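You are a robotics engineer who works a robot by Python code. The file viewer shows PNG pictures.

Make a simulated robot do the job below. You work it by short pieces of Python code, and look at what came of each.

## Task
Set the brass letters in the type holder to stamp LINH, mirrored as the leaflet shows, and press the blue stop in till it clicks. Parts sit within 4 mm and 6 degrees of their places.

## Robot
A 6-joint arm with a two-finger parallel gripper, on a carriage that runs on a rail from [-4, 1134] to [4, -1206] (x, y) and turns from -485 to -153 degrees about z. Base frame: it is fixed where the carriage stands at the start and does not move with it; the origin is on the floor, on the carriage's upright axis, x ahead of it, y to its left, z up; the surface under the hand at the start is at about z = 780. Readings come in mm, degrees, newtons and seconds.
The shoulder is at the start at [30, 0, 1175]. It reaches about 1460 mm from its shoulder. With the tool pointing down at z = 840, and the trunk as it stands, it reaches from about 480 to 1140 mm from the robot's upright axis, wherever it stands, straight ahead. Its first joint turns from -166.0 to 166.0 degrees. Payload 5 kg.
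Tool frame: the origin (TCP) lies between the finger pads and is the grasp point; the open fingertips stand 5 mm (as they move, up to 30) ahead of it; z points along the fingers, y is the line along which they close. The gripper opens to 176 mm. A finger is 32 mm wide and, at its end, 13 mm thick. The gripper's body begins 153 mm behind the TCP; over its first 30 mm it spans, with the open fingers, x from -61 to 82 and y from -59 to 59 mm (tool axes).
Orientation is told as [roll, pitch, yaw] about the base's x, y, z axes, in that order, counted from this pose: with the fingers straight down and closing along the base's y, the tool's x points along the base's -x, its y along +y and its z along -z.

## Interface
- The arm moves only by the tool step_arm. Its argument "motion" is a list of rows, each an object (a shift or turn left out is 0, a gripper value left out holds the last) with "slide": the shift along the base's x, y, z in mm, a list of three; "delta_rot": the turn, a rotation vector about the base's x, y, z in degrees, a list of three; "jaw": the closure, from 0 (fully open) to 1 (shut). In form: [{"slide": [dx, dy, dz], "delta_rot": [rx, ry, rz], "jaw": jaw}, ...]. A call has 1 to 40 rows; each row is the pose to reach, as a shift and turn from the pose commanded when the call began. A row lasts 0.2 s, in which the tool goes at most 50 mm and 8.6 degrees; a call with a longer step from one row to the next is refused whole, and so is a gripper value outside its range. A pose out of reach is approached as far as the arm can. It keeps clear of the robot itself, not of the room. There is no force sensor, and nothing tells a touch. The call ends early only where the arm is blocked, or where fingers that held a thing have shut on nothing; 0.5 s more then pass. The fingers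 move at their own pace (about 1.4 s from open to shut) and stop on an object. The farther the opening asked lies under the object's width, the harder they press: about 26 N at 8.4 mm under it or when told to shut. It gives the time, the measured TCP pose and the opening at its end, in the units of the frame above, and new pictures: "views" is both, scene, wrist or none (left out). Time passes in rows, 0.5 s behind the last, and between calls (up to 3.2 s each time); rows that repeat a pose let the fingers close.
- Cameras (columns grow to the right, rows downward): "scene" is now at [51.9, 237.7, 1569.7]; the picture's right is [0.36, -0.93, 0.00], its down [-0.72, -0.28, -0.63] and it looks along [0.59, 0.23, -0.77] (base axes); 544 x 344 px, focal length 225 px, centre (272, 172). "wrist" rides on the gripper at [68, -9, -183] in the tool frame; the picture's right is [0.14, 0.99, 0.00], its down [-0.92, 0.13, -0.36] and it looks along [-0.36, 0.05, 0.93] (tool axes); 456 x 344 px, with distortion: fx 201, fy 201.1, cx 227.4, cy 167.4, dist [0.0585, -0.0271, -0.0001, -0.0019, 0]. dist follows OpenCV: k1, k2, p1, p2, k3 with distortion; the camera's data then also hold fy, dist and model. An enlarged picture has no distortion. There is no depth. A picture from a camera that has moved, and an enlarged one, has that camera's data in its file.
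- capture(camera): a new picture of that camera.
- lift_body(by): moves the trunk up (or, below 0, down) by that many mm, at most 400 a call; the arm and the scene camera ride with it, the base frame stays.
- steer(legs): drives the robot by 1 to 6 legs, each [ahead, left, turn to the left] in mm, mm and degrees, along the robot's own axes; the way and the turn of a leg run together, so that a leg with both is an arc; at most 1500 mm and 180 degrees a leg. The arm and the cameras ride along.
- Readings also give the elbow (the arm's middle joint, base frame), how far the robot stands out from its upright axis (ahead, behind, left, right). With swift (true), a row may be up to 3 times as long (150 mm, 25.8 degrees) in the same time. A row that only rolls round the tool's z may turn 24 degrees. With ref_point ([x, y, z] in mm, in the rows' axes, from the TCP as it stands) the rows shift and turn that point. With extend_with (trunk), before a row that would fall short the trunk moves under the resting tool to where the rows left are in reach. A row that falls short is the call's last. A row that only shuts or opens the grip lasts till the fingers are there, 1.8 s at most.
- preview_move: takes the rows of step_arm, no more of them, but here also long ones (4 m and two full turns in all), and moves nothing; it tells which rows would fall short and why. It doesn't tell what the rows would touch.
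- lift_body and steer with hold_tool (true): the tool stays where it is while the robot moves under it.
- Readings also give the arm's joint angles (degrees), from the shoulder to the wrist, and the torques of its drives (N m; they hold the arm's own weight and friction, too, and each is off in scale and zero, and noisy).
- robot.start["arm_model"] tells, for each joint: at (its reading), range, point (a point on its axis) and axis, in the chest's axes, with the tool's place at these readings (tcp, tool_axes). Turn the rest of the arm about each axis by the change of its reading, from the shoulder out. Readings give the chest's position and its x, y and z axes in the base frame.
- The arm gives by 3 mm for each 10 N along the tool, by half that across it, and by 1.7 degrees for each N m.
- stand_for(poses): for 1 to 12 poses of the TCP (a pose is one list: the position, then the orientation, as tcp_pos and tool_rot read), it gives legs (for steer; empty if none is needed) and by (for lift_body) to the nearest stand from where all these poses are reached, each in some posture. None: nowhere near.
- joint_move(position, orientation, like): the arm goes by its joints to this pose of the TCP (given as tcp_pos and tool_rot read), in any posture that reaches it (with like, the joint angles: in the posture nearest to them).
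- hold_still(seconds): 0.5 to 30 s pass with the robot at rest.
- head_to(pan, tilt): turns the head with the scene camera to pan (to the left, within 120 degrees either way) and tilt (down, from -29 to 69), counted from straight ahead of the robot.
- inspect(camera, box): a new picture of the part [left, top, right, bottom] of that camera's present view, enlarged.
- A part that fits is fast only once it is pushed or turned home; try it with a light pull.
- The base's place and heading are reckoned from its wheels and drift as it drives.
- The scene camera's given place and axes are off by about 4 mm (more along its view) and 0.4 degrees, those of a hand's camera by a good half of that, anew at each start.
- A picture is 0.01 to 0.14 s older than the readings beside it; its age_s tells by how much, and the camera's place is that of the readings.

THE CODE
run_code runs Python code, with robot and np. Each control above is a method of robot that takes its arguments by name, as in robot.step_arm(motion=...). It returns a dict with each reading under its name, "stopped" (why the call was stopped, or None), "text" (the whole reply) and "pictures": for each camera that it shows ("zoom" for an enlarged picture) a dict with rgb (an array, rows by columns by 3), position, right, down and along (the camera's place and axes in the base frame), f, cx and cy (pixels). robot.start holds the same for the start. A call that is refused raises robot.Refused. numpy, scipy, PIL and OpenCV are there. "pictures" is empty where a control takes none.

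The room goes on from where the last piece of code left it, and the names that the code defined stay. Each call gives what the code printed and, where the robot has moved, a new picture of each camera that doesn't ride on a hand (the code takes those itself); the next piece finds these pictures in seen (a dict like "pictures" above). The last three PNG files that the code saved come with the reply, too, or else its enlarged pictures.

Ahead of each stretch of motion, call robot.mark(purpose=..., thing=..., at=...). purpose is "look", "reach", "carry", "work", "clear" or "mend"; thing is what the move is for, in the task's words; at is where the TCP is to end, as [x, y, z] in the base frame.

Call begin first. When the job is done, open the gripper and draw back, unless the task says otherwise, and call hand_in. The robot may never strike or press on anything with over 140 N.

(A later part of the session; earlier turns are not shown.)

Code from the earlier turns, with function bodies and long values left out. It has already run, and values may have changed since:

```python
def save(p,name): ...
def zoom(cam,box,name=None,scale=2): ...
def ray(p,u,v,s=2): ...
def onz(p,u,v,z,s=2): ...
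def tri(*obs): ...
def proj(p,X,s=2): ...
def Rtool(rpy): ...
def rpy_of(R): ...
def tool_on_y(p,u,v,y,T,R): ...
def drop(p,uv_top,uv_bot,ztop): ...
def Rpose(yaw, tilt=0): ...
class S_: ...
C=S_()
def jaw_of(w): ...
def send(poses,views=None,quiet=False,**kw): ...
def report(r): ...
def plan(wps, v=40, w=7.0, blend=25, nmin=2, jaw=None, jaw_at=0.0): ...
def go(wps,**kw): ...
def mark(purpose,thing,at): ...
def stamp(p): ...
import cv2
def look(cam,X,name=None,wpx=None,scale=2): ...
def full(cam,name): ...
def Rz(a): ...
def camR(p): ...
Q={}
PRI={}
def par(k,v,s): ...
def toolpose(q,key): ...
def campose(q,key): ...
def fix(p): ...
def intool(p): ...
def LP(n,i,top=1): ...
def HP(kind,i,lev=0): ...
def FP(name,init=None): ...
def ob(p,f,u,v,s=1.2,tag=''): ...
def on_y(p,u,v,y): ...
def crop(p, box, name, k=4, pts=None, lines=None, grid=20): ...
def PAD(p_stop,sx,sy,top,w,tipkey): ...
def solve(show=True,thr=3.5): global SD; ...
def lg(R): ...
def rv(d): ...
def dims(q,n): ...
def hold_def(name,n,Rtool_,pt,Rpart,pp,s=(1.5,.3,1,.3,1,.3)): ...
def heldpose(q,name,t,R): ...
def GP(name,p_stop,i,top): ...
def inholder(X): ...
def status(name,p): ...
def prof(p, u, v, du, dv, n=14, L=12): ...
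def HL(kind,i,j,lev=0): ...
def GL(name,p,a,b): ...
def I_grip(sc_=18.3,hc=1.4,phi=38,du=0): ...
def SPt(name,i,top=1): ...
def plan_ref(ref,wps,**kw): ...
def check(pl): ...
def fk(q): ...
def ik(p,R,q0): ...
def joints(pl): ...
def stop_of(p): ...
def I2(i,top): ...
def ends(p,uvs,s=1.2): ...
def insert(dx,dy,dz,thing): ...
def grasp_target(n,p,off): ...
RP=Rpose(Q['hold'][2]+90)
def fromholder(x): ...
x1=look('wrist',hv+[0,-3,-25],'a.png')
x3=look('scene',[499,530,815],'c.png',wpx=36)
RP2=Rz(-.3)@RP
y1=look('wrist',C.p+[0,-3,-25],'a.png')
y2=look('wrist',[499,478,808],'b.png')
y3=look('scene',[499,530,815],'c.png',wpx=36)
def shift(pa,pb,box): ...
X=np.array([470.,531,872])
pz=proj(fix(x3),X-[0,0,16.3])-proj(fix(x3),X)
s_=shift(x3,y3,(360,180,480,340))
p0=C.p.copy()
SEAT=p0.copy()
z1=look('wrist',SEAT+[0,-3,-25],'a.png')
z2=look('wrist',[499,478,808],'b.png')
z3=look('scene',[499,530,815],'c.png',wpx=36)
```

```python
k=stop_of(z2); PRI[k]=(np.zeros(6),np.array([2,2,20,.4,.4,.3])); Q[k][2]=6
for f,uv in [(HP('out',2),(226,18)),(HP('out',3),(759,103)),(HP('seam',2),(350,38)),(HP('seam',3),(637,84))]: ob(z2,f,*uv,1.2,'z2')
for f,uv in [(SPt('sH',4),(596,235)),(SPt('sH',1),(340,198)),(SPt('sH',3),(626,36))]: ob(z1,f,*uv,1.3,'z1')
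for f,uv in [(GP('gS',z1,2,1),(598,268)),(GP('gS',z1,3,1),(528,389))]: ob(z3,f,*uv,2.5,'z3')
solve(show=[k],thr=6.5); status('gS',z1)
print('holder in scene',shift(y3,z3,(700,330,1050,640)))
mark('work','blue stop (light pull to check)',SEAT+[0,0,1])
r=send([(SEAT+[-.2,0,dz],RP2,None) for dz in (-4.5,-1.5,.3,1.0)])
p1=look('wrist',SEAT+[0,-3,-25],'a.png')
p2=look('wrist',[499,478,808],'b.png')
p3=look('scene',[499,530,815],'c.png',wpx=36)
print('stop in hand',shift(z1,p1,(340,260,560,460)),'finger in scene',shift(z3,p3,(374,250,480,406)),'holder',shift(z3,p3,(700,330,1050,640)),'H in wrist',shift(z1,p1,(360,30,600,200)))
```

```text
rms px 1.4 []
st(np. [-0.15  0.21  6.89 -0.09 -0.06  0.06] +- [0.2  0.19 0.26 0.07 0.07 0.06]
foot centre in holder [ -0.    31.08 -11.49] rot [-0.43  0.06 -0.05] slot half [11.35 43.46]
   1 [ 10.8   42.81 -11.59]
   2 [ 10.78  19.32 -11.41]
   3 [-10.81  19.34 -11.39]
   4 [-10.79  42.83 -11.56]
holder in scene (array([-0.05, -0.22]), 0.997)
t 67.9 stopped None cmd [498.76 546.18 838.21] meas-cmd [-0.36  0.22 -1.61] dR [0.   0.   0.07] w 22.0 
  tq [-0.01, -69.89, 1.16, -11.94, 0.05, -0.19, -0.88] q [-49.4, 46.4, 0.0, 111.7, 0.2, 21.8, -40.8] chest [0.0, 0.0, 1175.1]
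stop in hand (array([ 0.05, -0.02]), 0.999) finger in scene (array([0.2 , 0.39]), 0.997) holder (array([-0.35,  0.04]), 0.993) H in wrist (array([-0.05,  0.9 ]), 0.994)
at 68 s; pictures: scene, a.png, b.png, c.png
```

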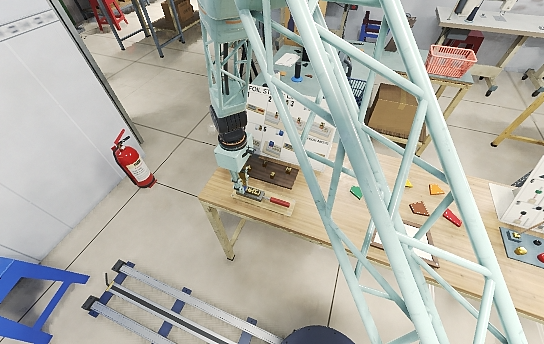

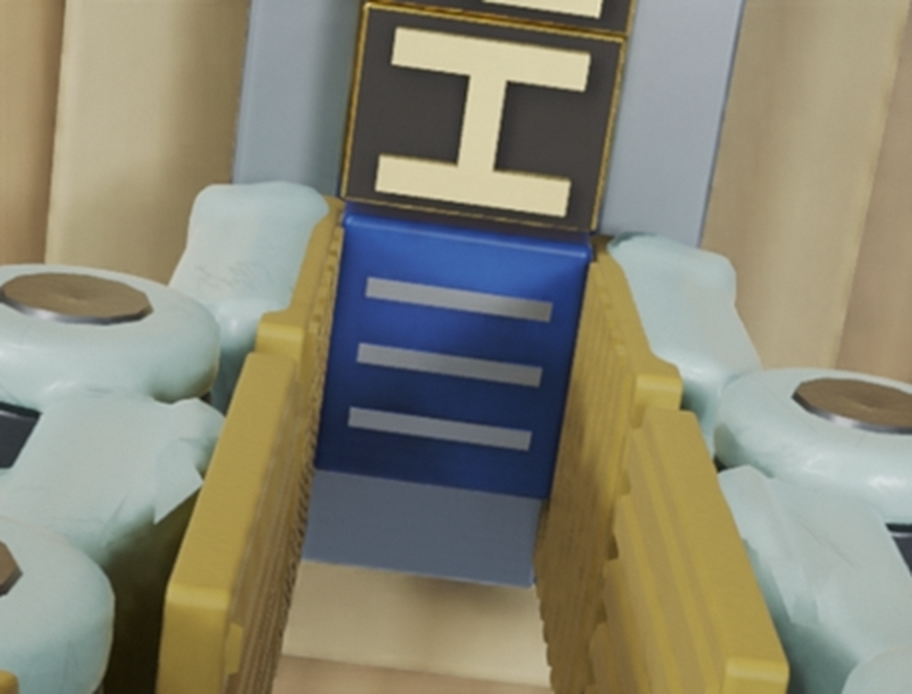

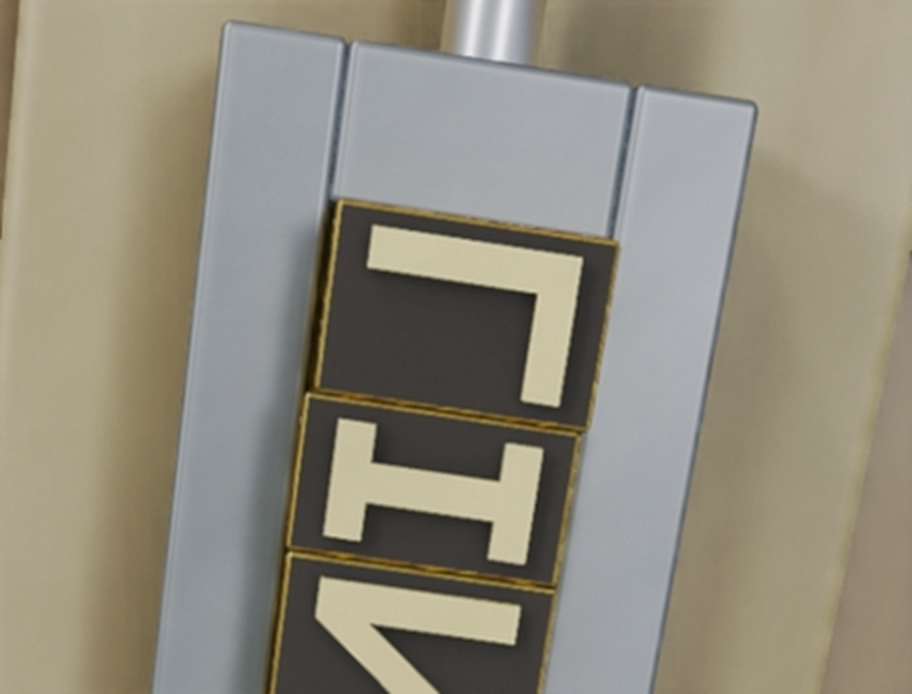

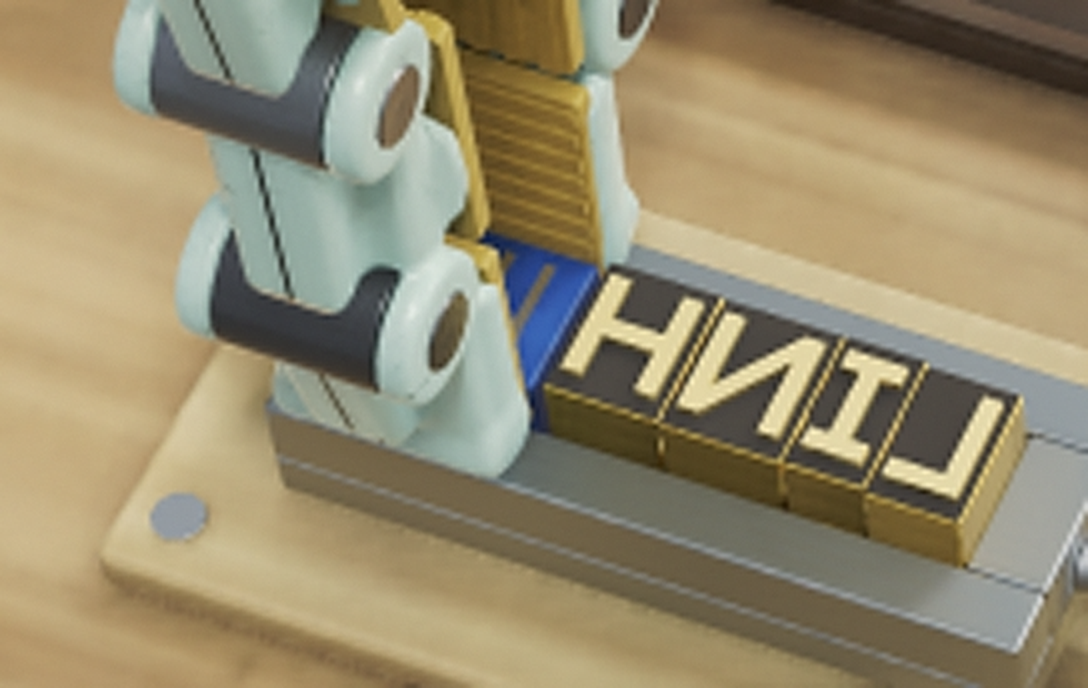

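```python
p0=C.p.copy(); mark('clear','blue stop',p0+[0,0,150])
r=send([(p0+[0,0,-.5],RP2,jaw_of(34))]+[(p0+[0,0,dz],RP2,j) for dz,j in [(7,None),(26,0.),(58,0.),(95,0.),(126,0.),(144,0.),(150,0.)]])
f1_=look('wrist',[499,511,812],'a.png',wpx=96)
f2_=look('scene',[499,505,812],'b.png',wpx=38)
f3_=zoom('scene',[215,140,315,225],'c.png')
```

```text
t 70.2 stopped None cmd [498.76 546.18 988.21] meas-cmd [-0.36 -0.48 -0.71] dR [0.2  0.1  0.07] w 175.9 
  tq [-0.32, -62.52, 1.32, -14.18, 0.1, -0.27, -1.12] q [-49.3, 35.2, 0.0, 109.5, 0.3, 35.3, -41.0] chest [-0.1, 0.1, 1175.1]
at 70 s; pictures: scene, a.png, b.png, c.png
```

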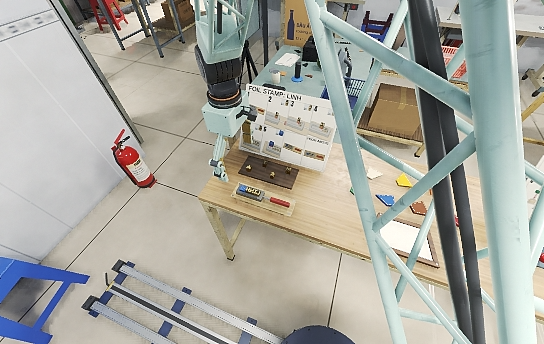

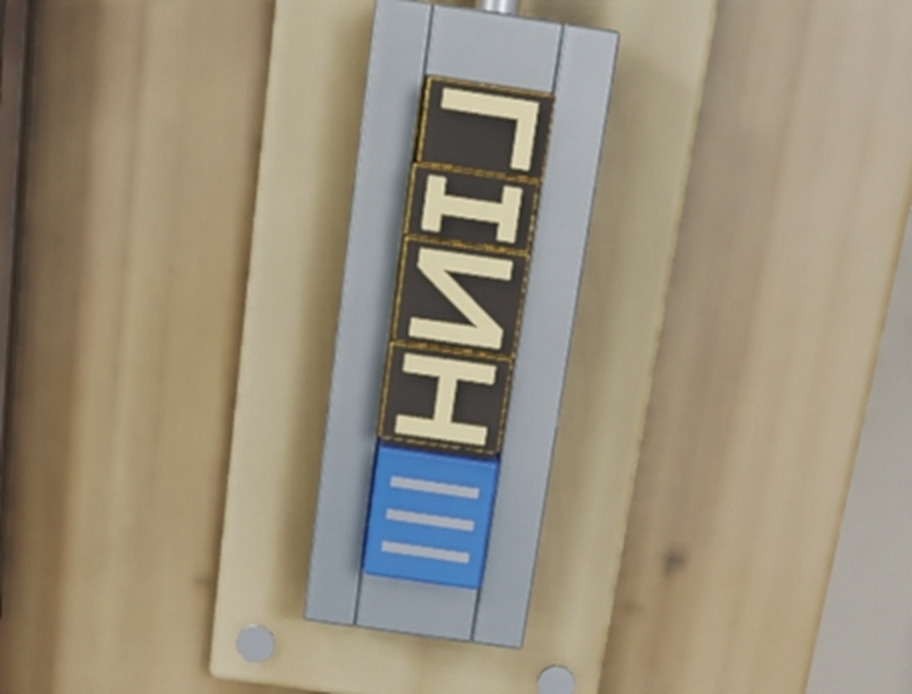

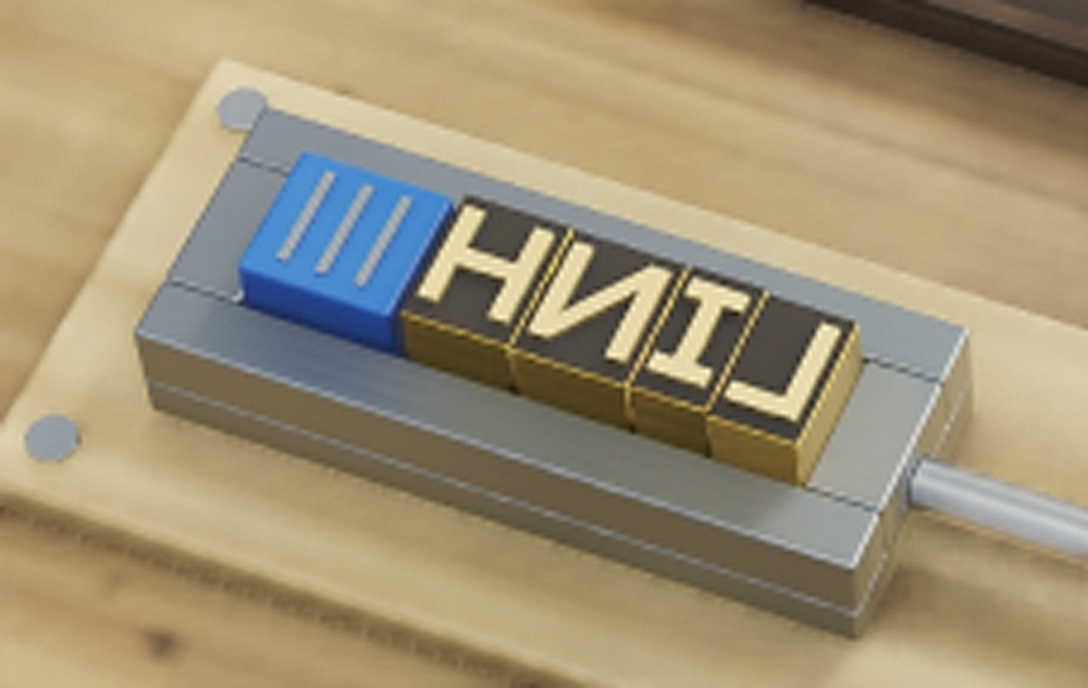

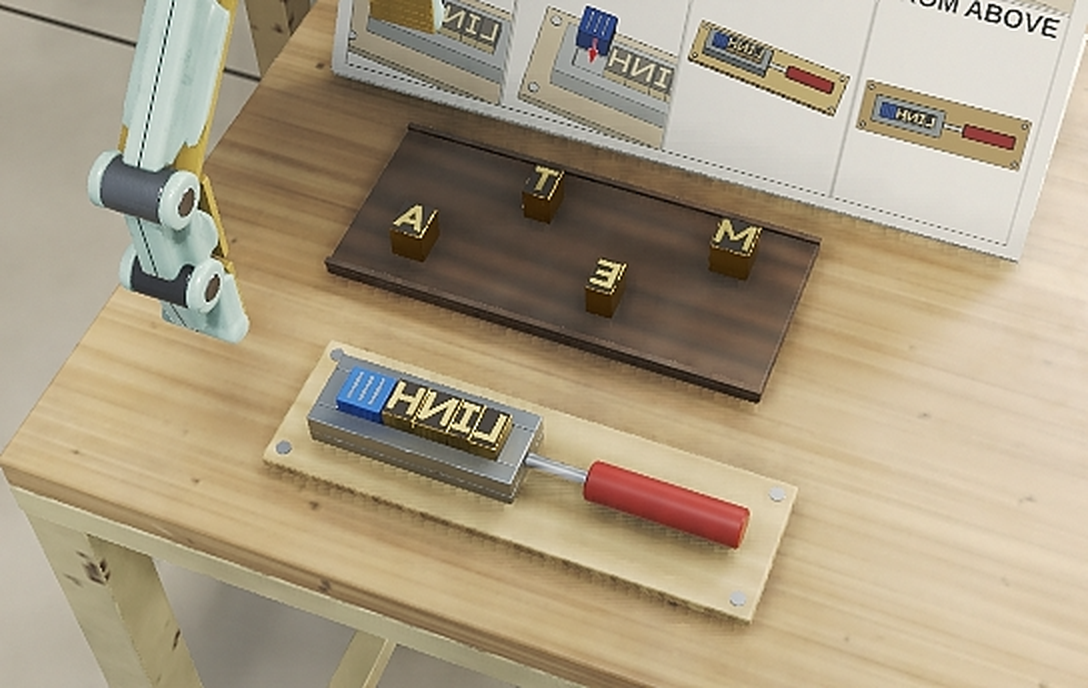

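Request:
hand_in()

```text
Handed in.
```

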